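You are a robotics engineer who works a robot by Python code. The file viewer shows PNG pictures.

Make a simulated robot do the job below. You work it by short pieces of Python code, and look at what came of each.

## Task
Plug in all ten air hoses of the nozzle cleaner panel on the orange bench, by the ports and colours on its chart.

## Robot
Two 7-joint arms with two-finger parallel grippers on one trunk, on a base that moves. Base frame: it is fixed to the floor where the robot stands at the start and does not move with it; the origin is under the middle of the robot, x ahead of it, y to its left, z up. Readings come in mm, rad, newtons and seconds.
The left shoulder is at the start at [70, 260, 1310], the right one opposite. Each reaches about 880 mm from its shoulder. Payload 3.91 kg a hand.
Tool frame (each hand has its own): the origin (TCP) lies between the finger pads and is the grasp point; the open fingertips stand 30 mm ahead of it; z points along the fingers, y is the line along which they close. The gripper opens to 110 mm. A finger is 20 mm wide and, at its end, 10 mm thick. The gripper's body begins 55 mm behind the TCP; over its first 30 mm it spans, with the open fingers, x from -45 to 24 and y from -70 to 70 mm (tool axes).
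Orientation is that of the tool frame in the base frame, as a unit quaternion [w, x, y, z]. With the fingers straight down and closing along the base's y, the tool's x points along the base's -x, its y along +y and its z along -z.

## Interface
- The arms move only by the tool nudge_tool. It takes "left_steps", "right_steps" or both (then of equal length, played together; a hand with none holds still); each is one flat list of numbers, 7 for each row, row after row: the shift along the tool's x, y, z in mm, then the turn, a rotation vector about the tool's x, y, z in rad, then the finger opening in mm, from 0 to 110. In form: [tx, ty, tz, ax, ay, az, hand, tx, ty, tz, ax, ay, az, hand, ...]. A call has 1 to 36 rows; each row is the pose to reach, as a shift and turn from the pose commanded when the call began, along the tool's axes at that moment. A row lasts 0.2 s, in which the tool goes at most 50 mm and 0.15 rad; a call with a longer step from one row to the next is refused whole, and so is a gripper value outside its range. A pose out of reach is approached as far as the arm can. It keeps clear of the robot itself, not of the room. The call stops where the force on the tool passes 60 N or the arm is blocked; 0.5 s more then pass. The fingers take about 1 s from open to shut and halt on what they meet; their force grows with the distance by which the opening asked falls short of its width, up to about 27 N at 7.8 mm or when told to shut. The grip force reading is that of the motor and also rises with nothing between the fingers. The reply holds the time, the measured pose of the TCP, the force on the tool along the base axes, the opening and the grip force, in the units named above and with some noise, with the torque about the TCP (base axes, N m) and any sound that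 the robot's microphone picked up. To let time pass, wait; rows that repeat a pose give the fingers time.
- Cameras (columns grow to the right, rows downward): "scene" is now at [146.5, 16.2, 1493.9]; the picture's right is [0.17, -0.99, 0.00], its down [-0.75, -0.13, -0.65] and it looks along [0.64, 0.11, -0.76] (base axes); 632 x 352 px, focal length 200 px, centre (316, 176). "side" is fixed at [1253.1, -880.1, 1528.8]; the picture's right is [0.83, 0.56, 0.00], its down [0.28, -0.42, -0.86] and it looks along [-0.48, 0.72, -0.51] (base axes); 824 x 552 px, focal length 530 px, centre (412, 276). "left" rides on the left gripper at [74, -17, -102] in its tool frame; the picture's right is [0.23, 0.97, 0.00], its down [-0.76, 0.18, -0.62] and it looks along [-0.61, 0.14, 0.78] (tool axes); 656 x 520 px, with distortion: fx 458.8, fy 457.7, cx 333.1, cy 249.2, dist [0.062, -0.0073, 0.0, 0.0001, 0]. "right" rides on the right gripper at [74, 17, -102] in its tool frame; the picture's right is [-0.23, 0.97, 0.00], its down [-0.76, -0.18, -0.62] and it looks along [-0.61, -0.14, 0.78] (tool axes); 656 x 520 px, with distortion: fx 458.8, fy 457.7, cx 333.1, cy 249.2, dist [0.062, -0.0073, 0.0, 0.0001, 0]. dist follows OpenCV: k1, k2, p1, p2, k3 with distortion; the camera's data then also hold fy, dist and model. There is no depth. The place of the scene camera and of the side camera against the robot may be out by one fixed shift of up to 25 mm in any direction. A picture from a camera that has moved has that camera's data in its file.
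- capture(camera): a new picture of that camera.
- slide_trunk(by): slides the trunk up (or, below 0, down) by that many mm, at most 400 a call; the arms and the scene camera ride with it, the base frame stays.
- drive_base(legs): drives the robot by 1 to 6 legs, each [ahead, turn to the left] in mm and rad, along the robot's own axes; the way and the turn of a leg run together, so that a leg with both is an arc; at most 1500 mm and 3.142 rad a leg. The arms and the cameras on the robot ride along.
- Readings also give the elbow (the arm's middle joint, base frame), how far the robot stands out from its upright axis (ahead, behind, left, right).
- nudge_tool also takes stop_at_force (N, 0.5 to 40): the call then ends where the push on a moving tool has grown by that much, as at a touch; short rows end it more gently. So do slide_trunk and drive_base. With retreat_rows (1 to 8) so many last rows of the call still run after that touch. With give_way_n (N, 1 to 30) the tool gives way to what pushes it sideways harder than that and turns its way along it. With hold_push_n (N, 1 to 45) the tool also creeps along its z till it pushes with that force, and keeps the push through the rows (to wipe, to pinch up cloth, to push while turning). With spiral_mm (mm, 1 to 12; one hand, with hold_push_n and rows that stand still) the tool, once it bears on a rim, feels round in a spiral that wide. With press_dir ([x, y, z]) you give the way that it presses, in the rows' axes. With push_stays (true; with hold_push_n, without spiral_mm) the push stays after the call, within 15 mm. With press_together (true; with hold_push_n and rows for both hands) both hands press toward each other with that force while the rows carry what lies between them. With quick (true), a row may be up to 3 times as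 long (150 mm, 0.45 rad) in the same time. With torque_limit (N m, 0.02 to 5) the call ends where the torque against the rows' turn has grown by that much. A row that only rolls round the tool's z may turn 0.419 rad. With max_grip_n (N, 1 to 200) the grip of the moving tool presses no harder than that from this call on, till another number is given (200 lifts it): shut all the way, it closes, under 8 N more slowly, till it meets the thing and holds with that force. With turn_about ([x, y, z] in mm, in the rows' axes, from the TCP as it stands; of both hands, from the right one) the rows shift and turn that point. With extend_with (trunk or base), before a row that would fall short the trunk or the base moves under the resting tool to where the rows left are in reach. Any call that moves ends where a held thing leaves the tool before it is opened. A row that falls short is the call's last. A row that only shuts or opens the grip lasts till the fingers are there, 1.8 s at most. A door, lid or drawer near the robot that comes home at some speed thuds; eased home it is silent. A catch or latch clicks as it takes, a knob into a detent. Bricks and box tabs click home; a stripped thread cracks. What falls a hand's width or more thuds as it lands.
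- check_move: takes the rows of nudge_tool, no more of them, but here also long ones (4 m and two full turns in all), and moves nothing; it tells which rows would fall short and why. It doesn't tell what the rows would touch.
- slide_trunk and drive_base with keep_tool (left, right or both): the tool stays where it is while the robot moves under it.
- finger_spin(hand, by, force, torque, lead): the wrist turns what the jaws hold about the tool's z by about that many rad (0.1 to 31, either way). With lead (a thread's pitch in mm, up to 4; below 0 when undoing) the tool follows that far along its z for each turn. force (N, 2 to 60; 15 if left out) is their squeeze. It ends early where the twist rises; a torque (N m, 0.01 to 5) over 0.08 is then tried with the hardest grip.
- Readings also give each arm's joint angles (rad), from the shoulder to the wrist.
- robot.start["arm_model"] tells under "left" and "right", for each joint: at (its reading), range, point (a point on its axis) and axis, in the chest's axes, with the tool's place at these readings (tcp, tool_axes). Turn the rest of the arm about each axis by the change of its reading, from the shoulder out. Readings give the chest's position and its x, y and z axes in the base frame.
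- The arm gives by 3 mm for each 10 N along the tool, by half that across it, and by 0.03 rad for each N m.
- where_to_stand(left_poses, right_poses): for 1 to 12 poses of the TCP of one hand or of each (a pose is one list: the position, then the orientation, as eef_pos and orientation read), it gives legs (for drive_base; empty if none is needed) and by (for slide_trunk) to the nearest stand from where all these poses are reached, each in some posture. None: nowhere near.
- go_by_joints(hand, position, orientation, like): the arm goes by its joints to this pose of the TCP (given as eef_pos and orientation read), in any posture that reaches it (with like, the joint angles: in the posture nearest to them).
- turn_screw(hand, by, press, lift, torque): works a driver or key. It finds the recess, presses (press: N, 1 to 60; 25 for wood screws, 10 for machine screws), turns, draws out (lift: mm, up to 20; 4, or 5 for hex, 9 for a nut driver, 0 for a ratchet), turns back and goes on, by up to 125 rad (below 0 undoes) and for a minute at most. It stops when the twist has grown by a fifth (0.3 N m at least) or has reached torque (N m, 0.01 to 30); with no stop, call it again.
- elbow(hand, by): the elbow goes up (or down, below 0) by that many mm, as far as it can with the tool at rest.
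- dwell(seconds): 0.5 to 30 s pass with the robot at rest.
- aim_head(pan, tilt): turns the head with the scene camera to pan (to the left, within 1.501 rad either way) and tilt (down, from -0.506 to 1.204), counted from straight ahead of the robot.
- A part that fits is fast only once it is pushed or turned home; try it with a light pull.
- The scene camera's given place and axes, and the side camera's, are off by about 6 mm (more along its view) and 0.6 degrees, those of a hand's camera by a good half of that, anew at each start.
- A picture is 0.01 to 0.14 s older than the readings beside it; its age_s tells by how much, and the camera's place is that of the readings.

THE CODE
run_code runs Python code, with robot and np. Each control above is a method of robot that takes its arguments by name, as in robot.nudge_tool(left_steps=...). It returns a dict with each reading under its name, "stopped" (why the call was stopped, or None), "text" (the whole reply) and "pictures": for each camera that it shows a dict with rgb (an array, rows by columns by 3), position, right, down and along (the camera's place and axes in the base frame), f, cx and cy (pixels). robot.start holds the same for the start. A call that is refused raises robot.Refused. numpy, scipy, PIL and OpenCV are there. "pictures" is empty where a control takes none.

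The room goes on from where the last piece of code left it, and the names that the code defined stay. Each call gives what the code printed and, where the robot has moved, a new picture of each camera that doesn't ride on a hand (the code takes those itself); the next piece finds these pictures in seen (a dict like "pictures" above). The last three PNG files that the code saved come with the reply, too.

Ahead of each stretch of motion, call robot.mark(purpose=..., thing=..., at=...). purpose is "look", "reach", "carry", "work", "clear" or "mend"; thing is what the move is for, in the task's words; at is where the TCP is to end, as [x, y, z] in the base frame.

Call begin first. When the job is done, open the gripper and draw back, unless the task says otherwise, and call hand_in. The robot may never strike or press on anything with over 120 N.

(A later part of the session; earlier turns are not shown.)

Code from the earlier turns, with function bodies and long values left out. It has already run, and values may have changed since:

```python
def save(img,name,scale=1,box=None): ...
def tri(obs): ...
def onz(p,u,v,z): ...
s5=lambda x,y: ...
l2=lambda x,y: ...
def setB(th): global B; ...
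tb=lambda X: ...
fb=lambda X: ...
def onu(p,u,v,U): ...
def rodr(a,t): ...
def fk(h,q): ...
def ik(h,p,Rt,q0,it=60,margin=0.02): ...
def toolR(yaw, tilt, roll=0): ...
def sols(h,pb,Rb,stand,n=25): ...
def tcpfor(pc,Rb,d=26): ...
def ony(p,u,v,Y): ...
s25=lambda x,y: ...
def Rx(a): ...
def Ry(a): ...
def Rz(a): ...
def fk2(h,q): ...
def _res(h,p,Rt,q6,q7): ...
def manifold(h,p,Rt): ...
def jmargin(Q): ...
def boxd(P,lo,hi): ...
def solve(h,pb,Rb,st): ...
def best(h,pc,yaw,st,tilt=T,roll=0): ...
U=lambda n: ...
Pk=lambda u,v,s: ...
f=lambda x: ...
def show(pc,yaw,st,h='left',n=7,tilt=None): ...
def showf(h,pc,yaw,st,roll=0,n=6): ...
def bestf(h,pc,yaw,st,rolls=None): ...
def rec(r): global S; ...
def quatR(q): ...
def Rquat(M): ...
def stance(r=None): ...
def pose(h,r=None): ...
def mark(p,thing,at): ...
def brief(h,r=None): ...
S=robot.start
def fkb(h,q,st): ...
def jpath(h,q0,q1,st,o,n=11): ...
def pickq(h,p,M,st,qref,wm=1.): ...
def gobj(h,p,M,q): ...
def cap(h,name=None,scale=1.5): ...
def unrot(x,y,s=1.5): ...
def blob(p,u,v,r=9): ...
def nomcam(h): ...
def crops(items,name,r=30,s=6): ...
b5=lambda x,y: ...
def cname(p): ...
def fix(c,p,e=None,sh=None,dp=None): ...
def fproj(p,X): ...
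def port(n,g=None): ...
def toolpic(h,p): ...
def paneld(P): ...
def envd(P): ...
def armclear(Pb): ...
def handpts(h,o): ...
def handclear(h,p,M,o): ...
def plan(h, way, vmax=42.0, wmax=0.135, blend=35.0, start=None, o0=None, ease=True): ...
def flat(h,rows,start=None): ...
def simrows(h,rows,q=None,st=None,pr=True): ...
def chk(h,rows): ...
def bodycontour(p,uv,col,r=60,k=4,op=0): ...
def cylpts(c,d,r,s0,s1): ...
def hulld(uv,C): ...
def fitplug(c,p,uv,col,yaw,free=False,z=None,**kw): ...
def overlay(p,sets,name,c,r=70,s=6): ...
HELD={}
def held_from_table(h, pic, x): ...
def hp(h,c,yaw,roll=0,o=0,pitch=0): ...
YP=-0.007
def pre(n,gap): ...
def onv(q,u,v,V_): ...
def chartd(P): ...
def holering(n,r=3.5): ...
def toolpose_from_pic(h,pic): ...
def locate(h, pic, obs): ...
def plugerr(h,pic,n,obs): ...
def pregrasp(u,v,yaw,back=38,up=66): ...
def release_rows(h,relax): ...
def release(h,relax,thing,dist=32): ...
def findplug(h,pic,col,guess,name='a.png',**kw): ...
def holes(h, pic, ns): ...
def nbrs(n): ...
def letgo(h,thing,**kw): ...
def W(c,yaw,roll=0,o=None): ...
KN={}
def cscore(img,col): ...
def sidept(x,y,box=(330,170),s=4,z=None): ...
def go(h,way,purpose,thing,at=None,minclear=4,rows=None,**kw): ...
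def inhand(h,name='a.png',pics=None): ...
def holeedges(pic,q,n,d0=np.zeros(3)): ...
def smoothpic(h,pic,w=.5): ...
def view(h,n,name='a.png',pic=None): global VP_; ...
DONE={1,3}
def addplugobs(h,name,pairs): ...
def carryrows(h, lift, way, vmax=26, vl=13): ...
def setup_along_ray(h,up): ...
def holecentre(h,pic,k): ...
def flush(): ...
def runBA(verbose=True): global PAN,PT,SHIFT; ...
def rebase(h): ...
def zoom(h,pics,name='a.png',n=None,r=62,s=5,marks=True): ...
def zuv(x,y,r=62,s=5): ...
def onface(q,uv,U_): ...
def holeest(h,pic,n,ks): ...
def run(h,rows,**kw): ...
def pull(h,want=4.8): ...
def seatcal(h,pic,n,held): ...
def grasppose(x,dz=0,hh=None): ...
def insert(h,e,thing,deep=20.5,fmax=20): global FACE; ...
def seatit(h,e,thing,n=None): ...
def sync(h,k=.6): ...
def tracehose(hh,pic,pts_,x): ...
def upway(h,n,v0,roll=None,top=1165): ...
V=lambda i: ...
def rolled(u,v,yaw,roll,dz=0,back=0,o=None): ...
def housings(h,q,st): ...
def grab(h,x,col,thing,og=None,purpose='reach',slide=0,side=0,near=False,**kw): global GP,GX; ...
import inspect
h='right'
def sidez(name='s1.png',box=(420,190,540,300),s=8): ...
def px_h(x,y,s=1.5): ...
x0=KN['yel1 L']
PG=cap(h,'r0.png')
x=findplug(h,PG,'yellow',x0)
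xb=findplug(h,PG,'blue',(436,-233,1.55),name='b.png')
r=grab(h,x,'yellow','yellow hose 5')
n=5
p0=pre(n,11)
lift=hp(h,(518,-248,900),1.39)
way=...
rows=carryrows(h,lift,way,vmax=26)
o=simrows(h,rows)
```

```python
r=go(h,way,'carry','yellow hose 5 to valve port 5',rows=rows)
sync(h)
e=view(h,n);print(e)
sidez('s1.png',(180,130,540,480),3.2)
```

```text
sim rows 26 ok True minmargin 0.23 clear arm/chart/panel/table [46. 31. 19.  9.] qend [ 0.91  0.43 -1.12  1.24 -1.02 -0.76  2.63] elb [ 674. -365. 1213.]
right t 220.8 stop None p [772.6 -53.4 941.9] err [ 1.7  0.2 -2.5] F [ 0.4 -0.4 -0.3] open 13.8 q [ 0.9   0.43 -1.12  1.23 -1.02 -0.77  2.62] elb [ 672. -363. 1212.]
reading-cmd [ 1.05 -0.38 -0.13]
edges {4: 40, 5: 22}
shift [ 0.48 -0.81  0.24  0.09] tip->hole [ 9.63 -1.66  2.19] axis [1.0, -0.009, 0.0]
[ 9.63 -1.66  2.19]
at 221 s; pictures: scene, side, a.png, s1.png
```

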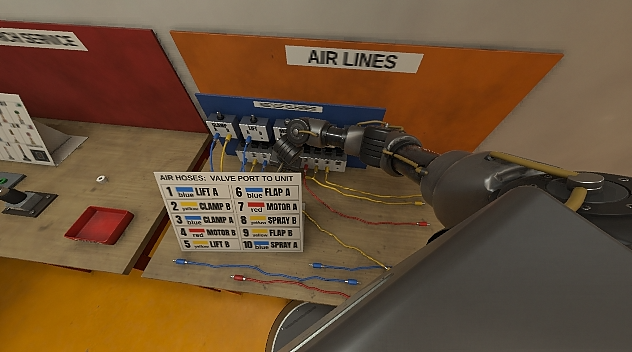

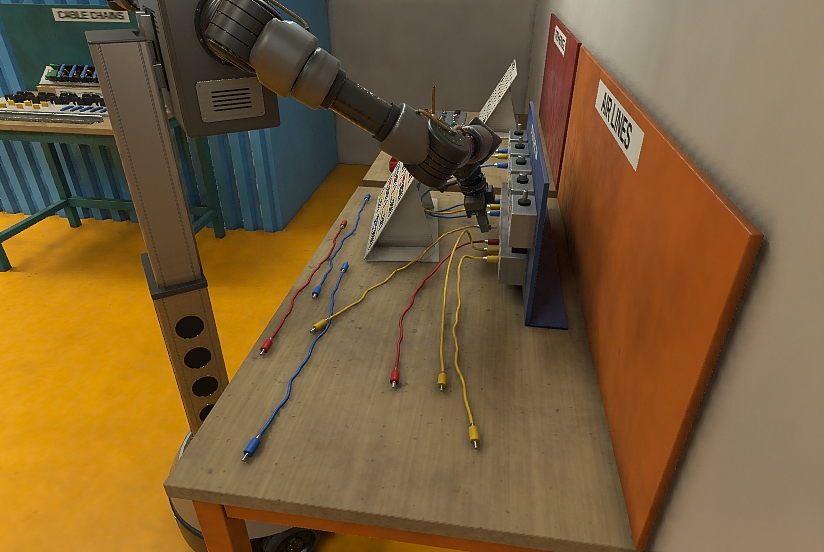

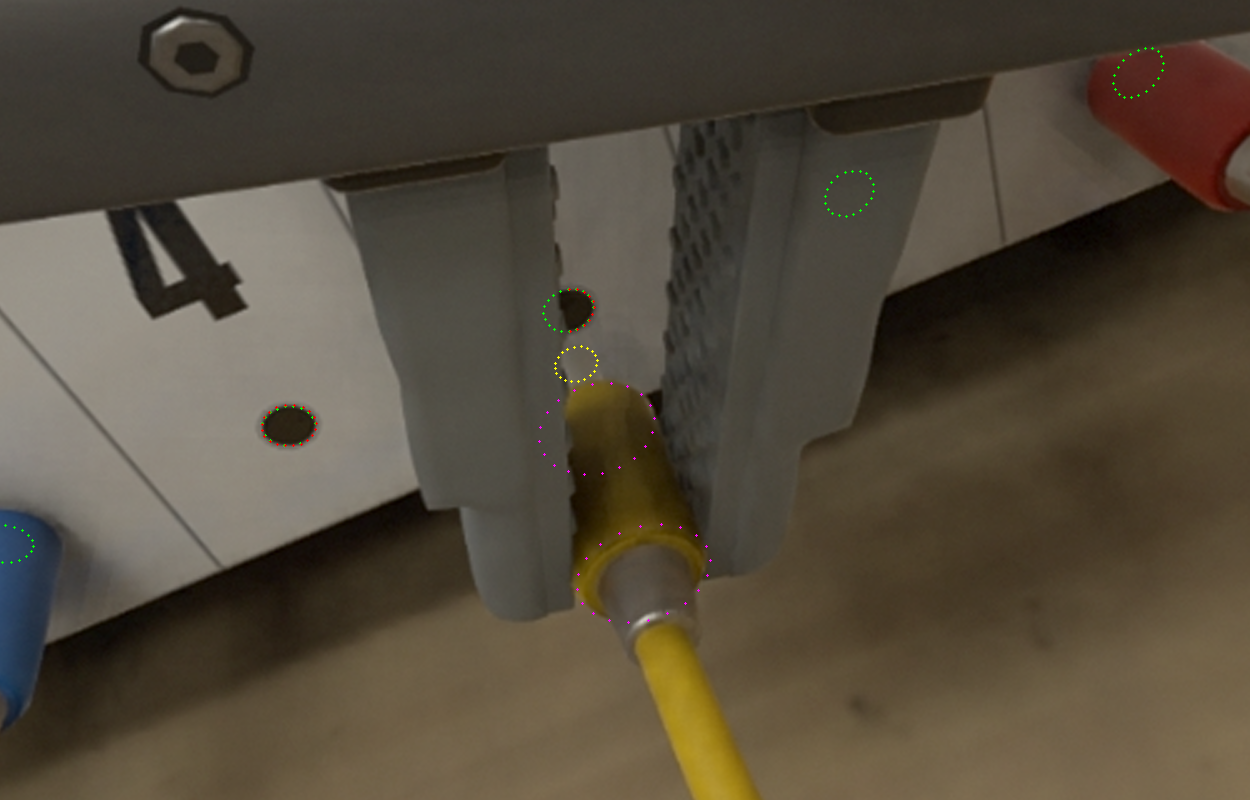

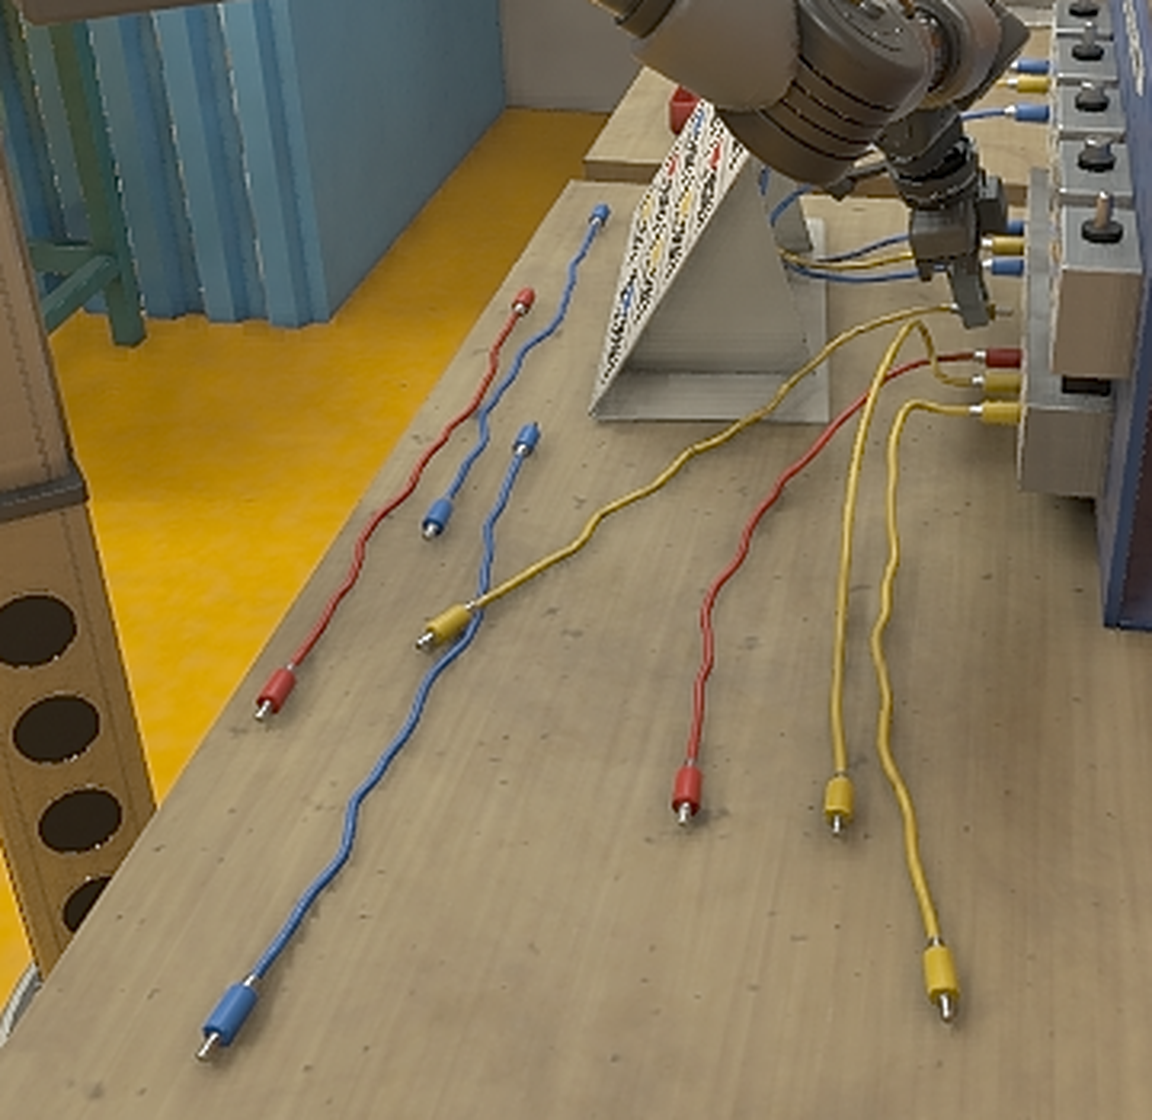

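```python
ok=seatit(h,e+[0,0,.3],'yellow hose 5 at valve port 5',5);print(ok,DONE)
PG=cap('right','r0.png')
sidez('s1.png',(260,220,400,380),7)
```

```text
right t 223.2 stop None p [785.8 -55.7 945.6] err [-3.  -0.5  0.6] F [-3.8 -1.9  0.4] open 13.8 q [ 0.92  0.43 -1.11  1.19 -1.01 -0.73  2.58] elb [ 676. -362. 1216.]
depth [ 3.98 -0.54  0.61]
right t 224.6 stop None p [794.1 -56.1 945. ] err [-8.2 -0.9  0. ] F [-13.6  -1.9   0.2] open 13.8 q [ 0.93  0.42 -1.11  1.14 -1.   -0.7   2.54] elb [ 678. -360. 1221.]
{'heard': 'snap'}
depth [12.27 -1.03  0.01] heard snap
right t 225.5 stop None p [793.6 -55.9 944.5] err [ 2.1 -0.7 -0.5] F [ 4.7 -1.5 -0.9] open 13.8 q [ 0.92  0.43 -1.11  1.17 -1.   -0.73  2.56] elb [ 676. -361. 1218.]
pull 4.7 N, moved -0.5 mm
HOLDS
5 [4, 6] shift [ 0.99 -1.42 -0.42] hole-held: s 14.97 up -0.91 y 0.00
5 [4, 6] shift [ 0. -0. -0.] hole-held: s 13.96 up -0.87 y 1.47
True {1, 2, 3, 'CLAMP B', 5, 7, 8, 9, 'LIFT A', 'CLAMP A'}
at 226 s; pictures: scene, side, r0.png, s1.png
```

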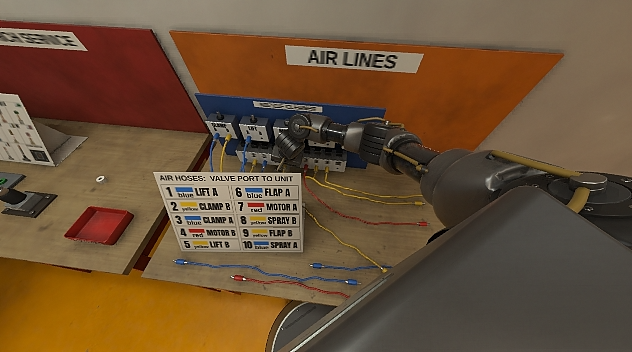

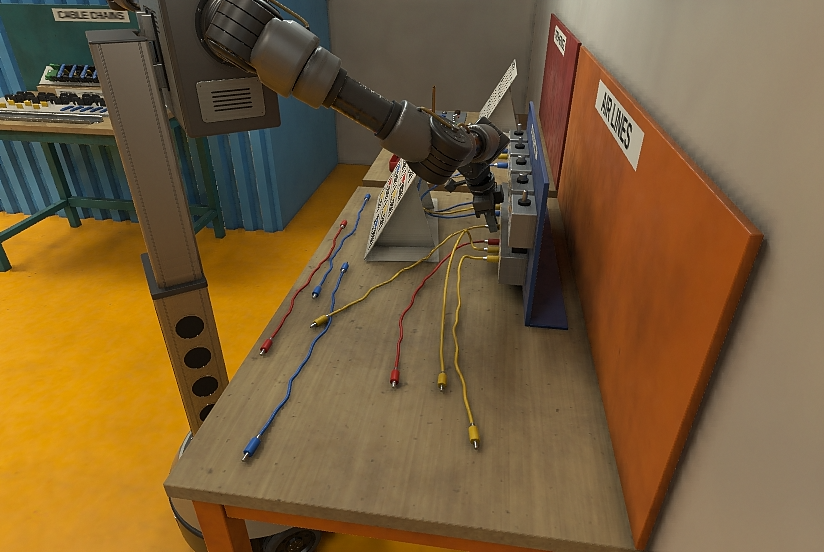

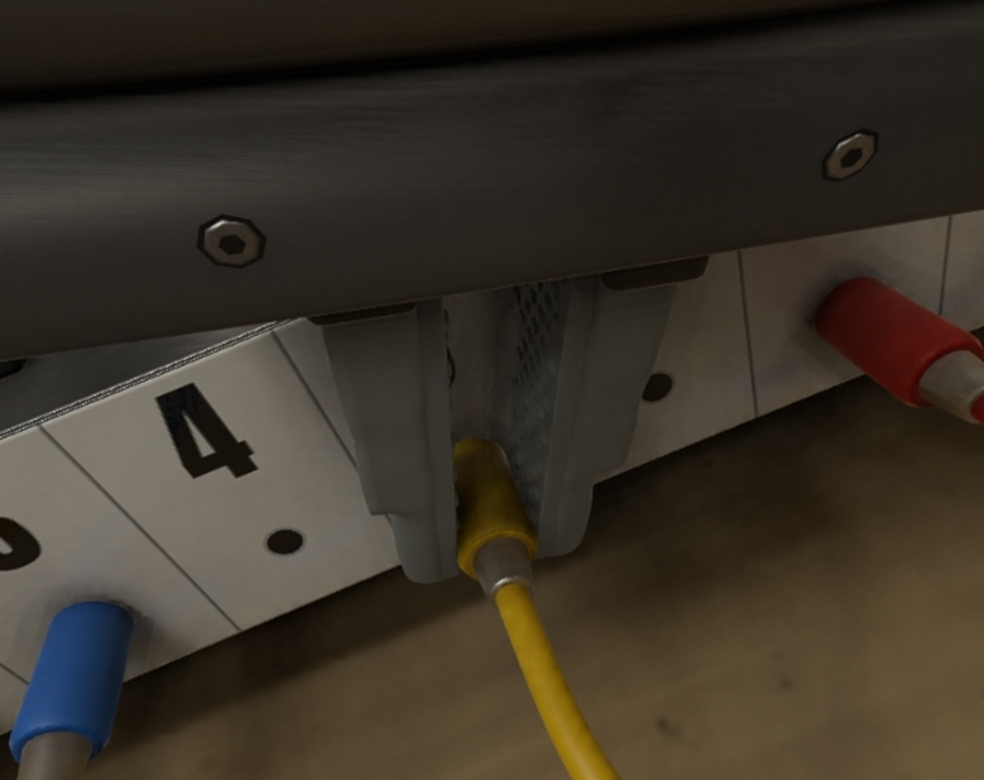

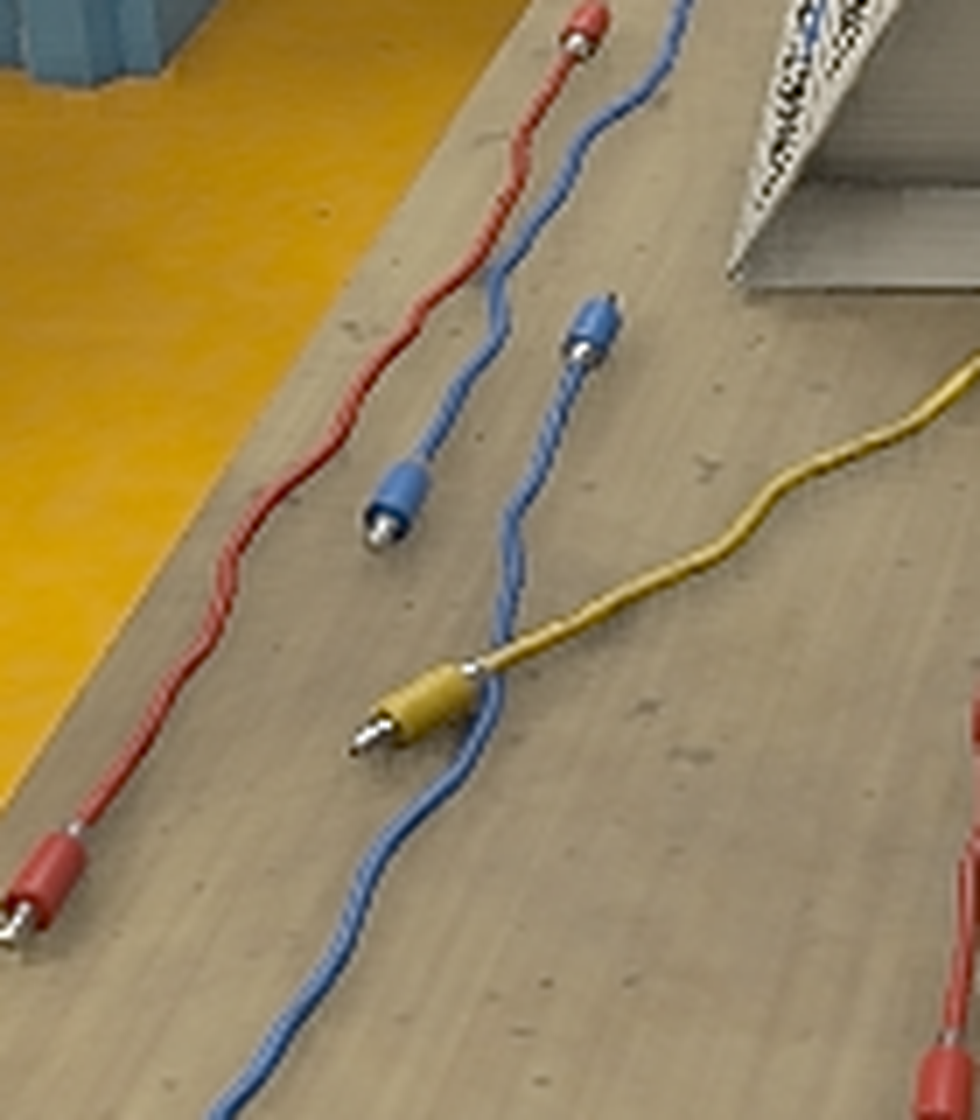

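```python
print(S['trunk travel left (down, up)'],S['chest position'],stance())
PS=cap('side')
def sp2(x,y,box,s,z=868):
    X=onz(PS,box[0]+x/s,box[1]+y/s,z); return np.round(tb(X),0)
for nm_,(x_,y_) in dict(yel=(425,703),ytip=(355,748),blue2L=(597,322),blue1R=(398,497),red1R=(50,878),red1L=(590,18),cross=(495,665)).items():
    print(nm_,sp2(x_,y_,(260,220),7))
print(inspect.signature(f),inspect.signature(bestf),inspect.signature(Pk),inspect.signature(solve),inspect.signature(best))
print(Pk(440,-455,-1),V(4))
import dis
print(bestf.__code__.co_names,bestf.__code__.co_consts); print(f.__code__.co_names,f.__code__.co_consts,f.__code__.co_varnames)
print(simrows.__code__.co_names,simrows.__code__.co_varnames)
```

```text
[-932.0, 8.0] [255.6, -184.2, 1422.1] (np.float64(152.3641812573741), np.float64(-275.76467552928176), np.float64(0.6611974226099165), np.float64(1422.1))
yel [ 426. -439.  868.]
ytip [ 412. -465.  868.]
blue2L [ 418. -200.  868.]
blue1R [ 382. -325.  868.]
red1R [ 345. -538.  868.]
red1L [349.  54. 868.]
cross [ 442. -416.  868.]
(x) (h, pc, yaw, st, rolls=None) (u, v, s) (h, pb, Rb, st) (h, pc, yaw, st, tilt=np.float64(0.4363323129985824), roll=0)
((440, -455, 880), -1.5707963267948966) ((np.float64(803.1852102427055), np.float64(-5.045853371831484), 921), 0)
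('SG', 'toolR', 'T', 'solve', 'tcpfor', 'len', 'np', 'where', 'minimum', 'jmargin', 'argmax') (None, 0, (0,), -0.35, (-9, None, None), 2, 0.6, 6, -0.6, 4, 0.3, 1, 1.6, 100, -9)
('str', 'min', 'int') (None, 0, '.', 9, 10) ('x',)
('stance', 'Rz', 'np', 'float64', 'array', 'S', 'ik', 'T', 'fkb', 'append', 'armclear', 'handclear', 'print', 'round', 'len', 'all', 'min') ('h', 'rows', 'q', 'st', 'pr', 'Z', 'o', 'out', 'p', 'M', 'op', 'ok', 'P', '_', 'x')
at 226 s; pictures: none, as the robot has not moved
```

```python
for nm_,(x_,y_) in dict(yel=(425,703),ytip=(355,748),blue2L=(597,322),blue1R=(398,497),red1R=(50,878),red1L=(590,18),cross=(495,665)).items():
    print(nm_,sidept(x_,y_,(260,220),7))
letgo(h,'yellow hose 5 at valve port 5'); sync(h)
x0=np.array([440,-226,1.5])
way=[W((770,-75,1000),0.35,0.25),W((752,-160,1008),0.8,0.22),W((700,-245,1005),1.0,0.1),W((570,-285,975),1.3,0),pregrasp(*x0)]
rows=plan(h,way)
o=simrows(h,rows)
```

```text
yel [ 447.92 -456.08  867.6 ]
ytip [ 434.02 -481.33  867.6 ]
blue2L [ 440.69 -221.4   867.6 ]
blue1R [ 405.19 -344.6   867.6 ]
red1R [ 367.74 -553.77  867.6 ]
red1L [373.43  27.2  867.6 ]
cross [ 463.36 -433.54  867.6 ]
right t 227.3 stop None p [784.2 -63.1 974.5] err [-1.1  0.2 -0.1] F [-0.4  0.4  0.3] open 26.9 q [ 0.94  0.47 -1.08  1.29 -1.13 -0.76  2.7 ] elb [ 684. -370. 1228.]
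sim rows 16 ok True minmargin 0.02 clear arm/chart/panel/table [58. 15. 13. 65.] qend [ 0.92  0.48 -1.95  2.44 -1.45 -1.14  2.67] elb [ 672. -391. 1201.]
at 227 s; pictures: scene, side
```

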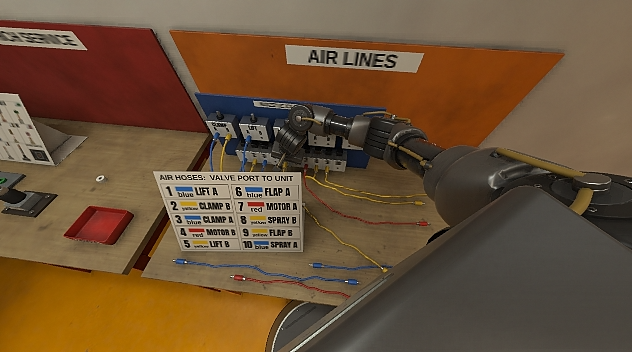

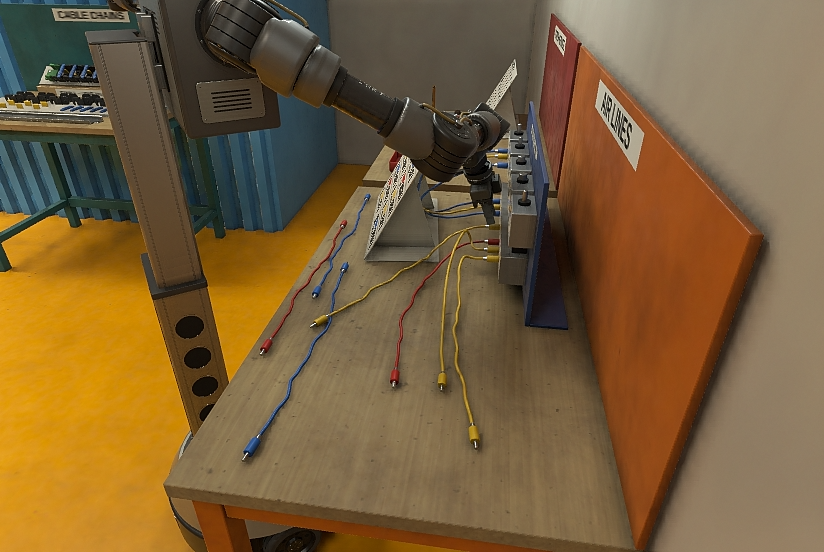

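```python
x0=np.array([440.5,-228,1.5])
way=[W((770,-80,1000),0.4,0.25),W((754,-160,1008),0.8,0.22),W((700,-245,1003),1.05,0.1),W((570,-280,955),1.4,0),pregrasp(*x0,back=28,up=48)]
rows=plan(h,way)
o=simrows(h,rows);chk(h,rows)
if all(x_[1] for x_ in o):
    r=go(h,way,'reach','blue hose 6',rows=rows)
    sync(h)
    PG=cap(h,'r0.png')
    x=findplug(h,PG,'blue',x0);print(x)
```

```text
sim rows 17 ok True minmargin 0.02 clear arm/chart/panel/table [57. 18. 13. 47.] qend [ 0.68  0.6  -1.62  2.36 -1.45 -1.13  2.33] elb [ 643. -458. 1162.]
every row is in reach
sim rows 17 ok True minmargin 0.02 clear arm/chart/panel/table [57. 18. 13. 47.] qend [ 0.68  0.6  -1.62  2.36 -1.45 -1.13  2.33] elb [ 643. -458. 1162.]
right t 231.2 stop None p [ 437.2 -266.3  939.8] err [-0.7 -1.5  0.9] F [-0.6  0.5 -0.4] open 28.7 q [ 0.8   0.59 -1.81  2.35 -1.25 -1.14  2.28] elb [ 664. -444. 1188.]
plug [ 440.28 -229.67    1.59] rms 0.34
[ 440.28 -229.67    1.59]
at 231 s; pictures: scene, side, r0.png, a.png
```

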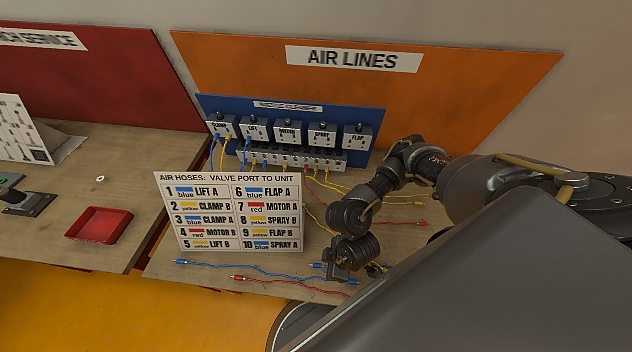

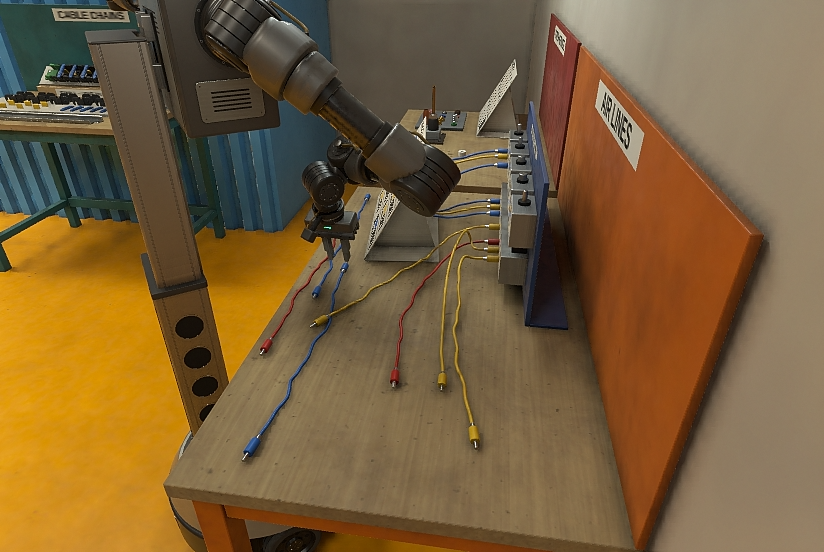

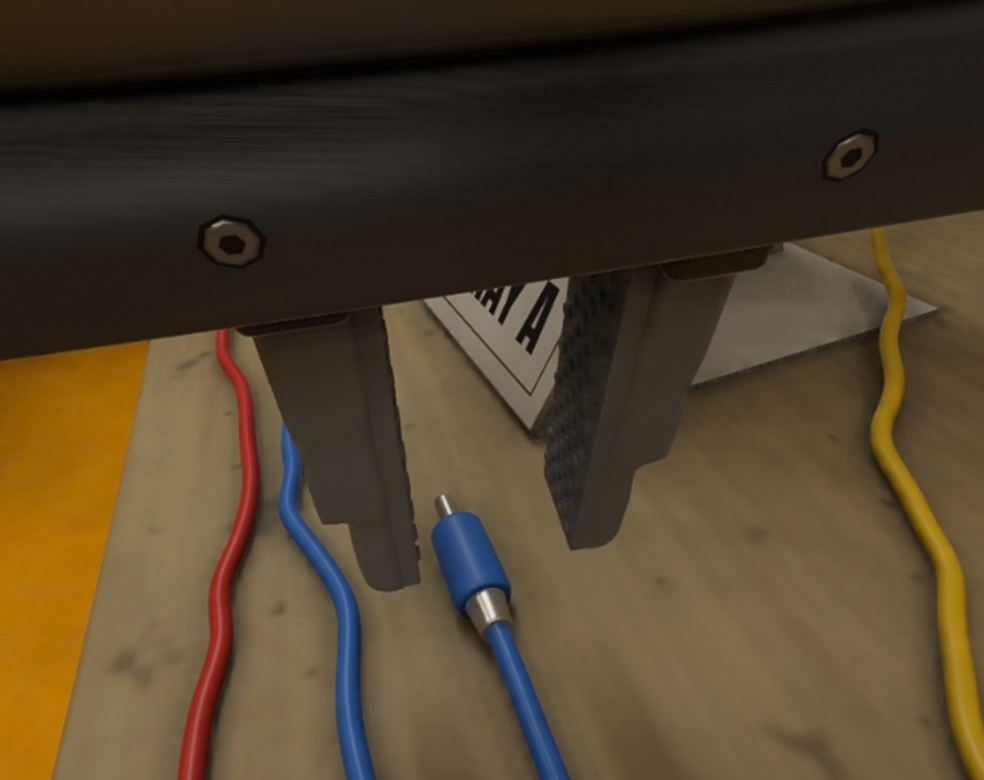

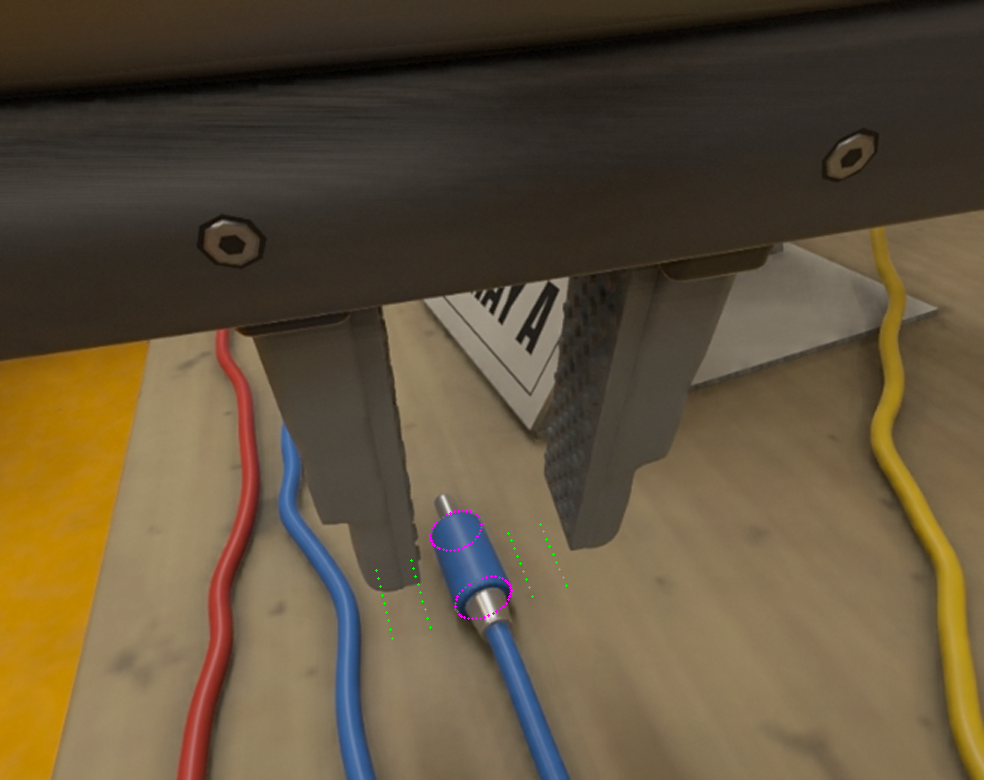

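```python
r=grab(h,x,'blue','blue hose 6')
n=6;p0=pre(n,11);print(p0)
lift=hp(h,(442,-236,900),1.59)
way=[hp(h,(475,-275,955),1.55,0.0),hp(h,(570,-325,1020),1.3,0.05),hp(h,(680,-330,1075),1.1,0.15),hp(h,(742,-265,1060),1.0,0.22),hp(h,(753,-170,1012),0.88,0.27),hp(h,(759,p0[1]-14,990),0.66,0.27),hp(h,(770,p0[1]+3,950),0.22,0.27),hp(h,p0+[0,0,0.5],YP,0.27)]
rows=carryrows(h,lift,way,vmax=26)
o=simrows(h,rows);chk(h,rows)
for i,oo in enumerate(o):
    if i%3==0: print(i,np.round(oo[0],2),oo[1],np.round(oo[2:]))
```

```text
sim rows 5 ok True minmargin 0.21 clear arm/chart/panel/table [115.  49. 321.  -1.] qend [ 0.62  0.66 -1.65  2.14 -0.86 -1.06  1.6 ] elb [ 637. -488. 1161.]
right t 232.5 stop None p [ 440.7 -238.2  891.5] err [0.2 0.4 0.6] F [-0.   0.2  3.9] open 28.6 q [ 0.65  0.65 -1.68  2.14 -0.86 -1.06  1.64] elb [ 639. -484. 1167.]
right t 233.0 stop None p [ 440.9 -238.4  891.5] err [0.4 0.2 0.6] F [-0.5 -0.4  4.6] open 13.8 q [ 0.65  0.65 -1.68  2.14 -0.86 -1.06  1.63] elb [ 641. -483. 1162.]
Fz 3.9 z 891.5 891.5 plug [ 440.88 -229.04    1.59] rms 0.49 in tool [-2.63  0.74 26.19] s 9.75 up -24.45
[778.37 -92.44 920.93]
sim rows 32 ok False minmargin 0.02 clear arm/chart/panel/table [40. 27. 19.  9.] qend [ 1.16  0.56 -1.7   1.44 -0.85 -0.54  2.98] elb [ 716. -387. 1285.]
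every row is in reach
0 [ 0.66  0.65 -1.68  2.17 -0.91 -1.06  1.69] True [117.  57. 320.   9.]
3 [ 0.76  0.65 -1.71  2.3  -1.13 -1.06  1.99] True [126.  74. 313.  42.]
6 [ 0.9   0.75 -1.75  2.47 -1.27 -1.    2.22] True [137. 106. 292.  88.]
9 [ 1.54  0.86 -2.55  2.49 -0.45 -0.85  1.91] False [194. 135. 235. 130.]
12 [ 1.8   1.1  -2.55  2.46 -0.62 -0.56  1.99] True [211. 153. 170. 168.]
15 [ 2.02  1.21 -2.54  2.31 -0.73 -0.24  2.02] True [174. 162. 106. 200.]
18 [ 1.94  1.06 -2.48  2.06 -0.63 -0.07  2.1 ] True [115. 132.  49. 194.]
21 [ 1.78  0.88 -2.4   1.88 -0.52 -0.04  2.24] True [ 82.  97.  21. 163.]
24 [ 1.65  0.7  -2.32  1.73 -0.48 -0.09  2.46] True [ 63.  68.  21. 132.]
27 [ 1.54  0.57 -2.25  1.61 -0.53 -0.24  2.83] True [65. 27. 26. 99.]
30 [ 1.22  0.57 -1.79  1.47 -0.82 -0.49  2.98] True [41. 45. 29. 59.]
at 233 s; pictures: scene, side
```

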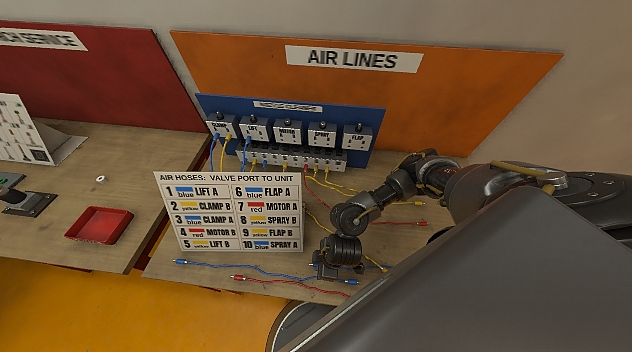

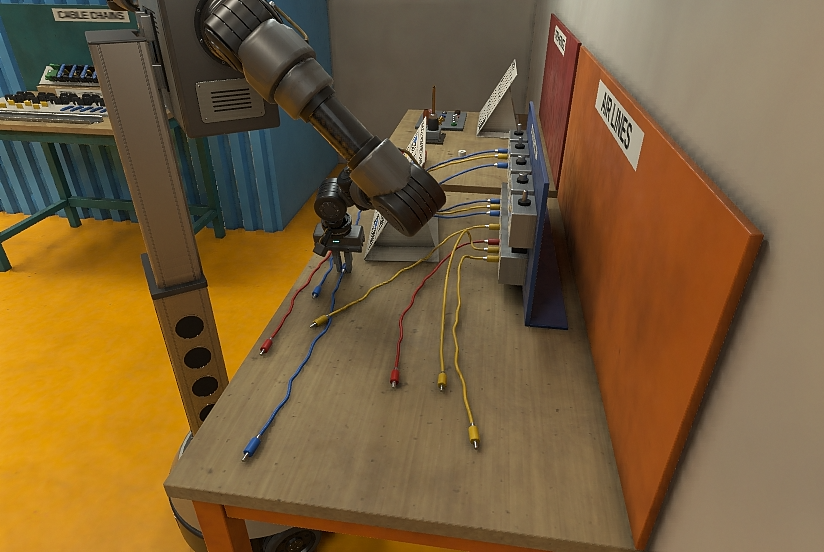

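```python
way=[hp(h,(485,-258,938),1.55,0.0),hp(h,(585,-300,982),1.35,0.08),hp(h,(690,-320,1050),1.12,0.2),hp(h,(744,-260,1050),1.0,0.25),hp(h,(753,-170,1012),0.88,0.27),hp(h,(759,p0[1]-14,990),0.66,0.27),hp(h,(770,p0[1]+3,950),0.22,0.27),hp(h,p0+[0,0,0.5],YP,0.27)]
rows=carryrows(h,lift,way,vmax=26)
o=simrows(h,rows);chk(h,rows)
for i,oo in enumerate(o):
    if i%3==0: print(i,np.round(oo[0],2),oo[1],np.round(oo[2:]))
```

```text
sim rows 31 ok True minmargin 0.13 clear arm/chart/panel/table [40. 28. 19.  9.] qend [ 0.99  0.57 -1.37  1.41 -0.97 -0.66  2.82] elb [ 699. -403. 1244.]
every row is in reach
0 [ 0.66  0.65 -1.68  2.17 -0.91 -1.06  1.69] True [117.  57. 320.   9.]
3 [ 0.76  0.66 -1.7   2.29 -1.12 -1.05  1.96] True [123.  71. 309.  41.]
6 [ 0.85  0.82 -1.66  2.38 -1.13 -0.92  2.  ] True [143.  90. 268.  77.]
9 [ 0.91  1.06 -1.55  2.37 -1.03 -0.67  1.88] True [173. 116. 201. 106.]
12 [ 1.01  1.22 -1.47  2.29 -1.02 -0.39  1.88] True [170. 136. 134. 144.]
15 [ 1.12  1.27 -1.4   2.13 -1.07 -0.16  1.92] True [130. 148.  69. 180.]
18 [ 1.16  1.11 -1.39  1.91 -1.09 -0.12  1.99] True [ 87. 118.  24. 174.]
21 [ 1.14  0.91 -1.4   1.75 -1.06 -0.2   2.09] True [ 68.  80.  19. 145.]
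24 [ 1.11  0.72 -1.4   1.59 -1.02 -0.36  2.34] True [ 62.  34.  26. 116.]
27 [ 1.05  0.63 -1.39  1.5  -0.99 -0.56  2.65] True [51. 35. 27. 81.]
30 [ 0.99  0.57 -1.37  1.41 -0.97 -0.66  2.82] True [40. 44. 27. 52.]
at 233 s; pictures: scene, side
```

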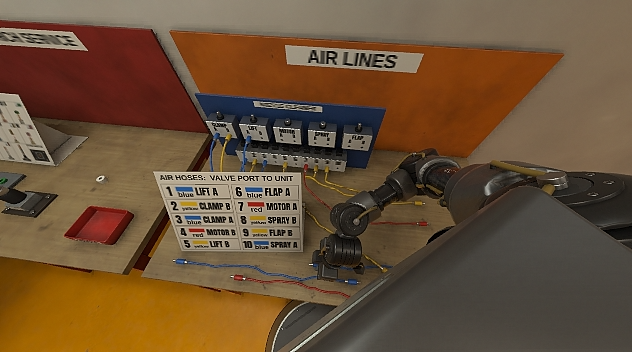

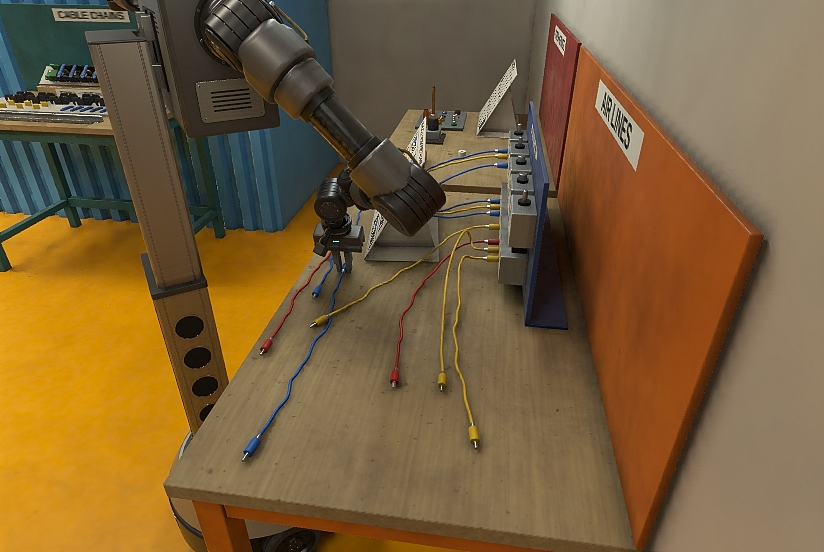

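```python
r=go(h,way,'carry','blue hose 6 to valve port 6',rows=rows)
sync(h)
e=view(h,n);print(e)
sidez('s1.png',(180,130,540,480),3.2)
```

```text
sim rows 31 ok True minmargin 0.13 clear arm/chart/panel/table [40. 28. 19.  9.] qend [ 0.99  0.57 -1.37  1.41 -0.97 -0.66  2.82] elb [ 699. -403. 1244.]
(resync)
right t 236.4 stop stopped in row 15 (right hand): the held thing left the tool; the commanded pose is now the measured one p [ 643.6 -319.9 1043. ] err [-125.  -221.4   97.9] F [ 0.4 -1.2 -0.8] open 0.0 q [ 1.03  1.24 -1.45  2.27 -1.04 -0.34  1.88] elb [ 681. -632. 1345.]
{'heard': 'thud'}
Traceback (most recent call last):
  File "code101", line 1, in <module>
    r=go(h,way,'carry','blue hose 6 to valve port 6',rows=rows)
  File "code41", line 23, in go
    r=run(h,rows[i:i+36]);assert not r['stopped']
                                 ^^^^^^^^^^^^^^^^
AssertionError
at 236 s; pictures: scene, side
```

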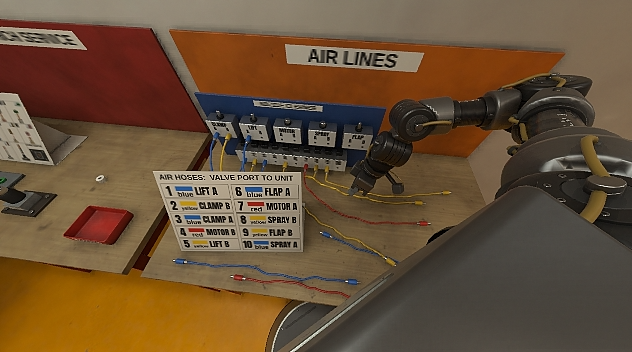

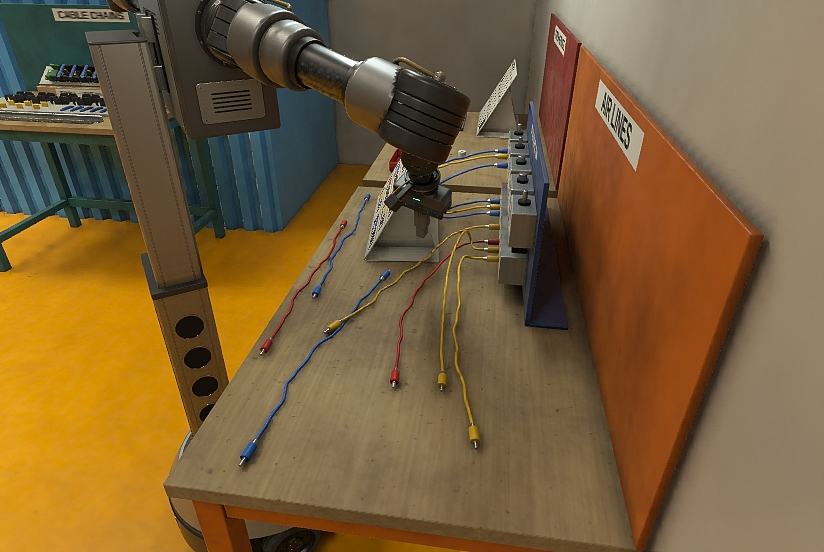

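```python
sync(h)
PG=cap(h,'r0.png')
sidez('s1.png',(290,240,430,380),8)
ims=[robot.capture(camera='scene')['pictures']['scene']['rgb'].astype(float) for _ in range(4)]
im=np.mean(ims,0);im=(255*(im/255)**0.7).astype(np.uint8)
save(im,'s2.png',6,(260,160,460,310))
```

```text
at 236 s; pictures: r0.png, s1.png, s2.png
```

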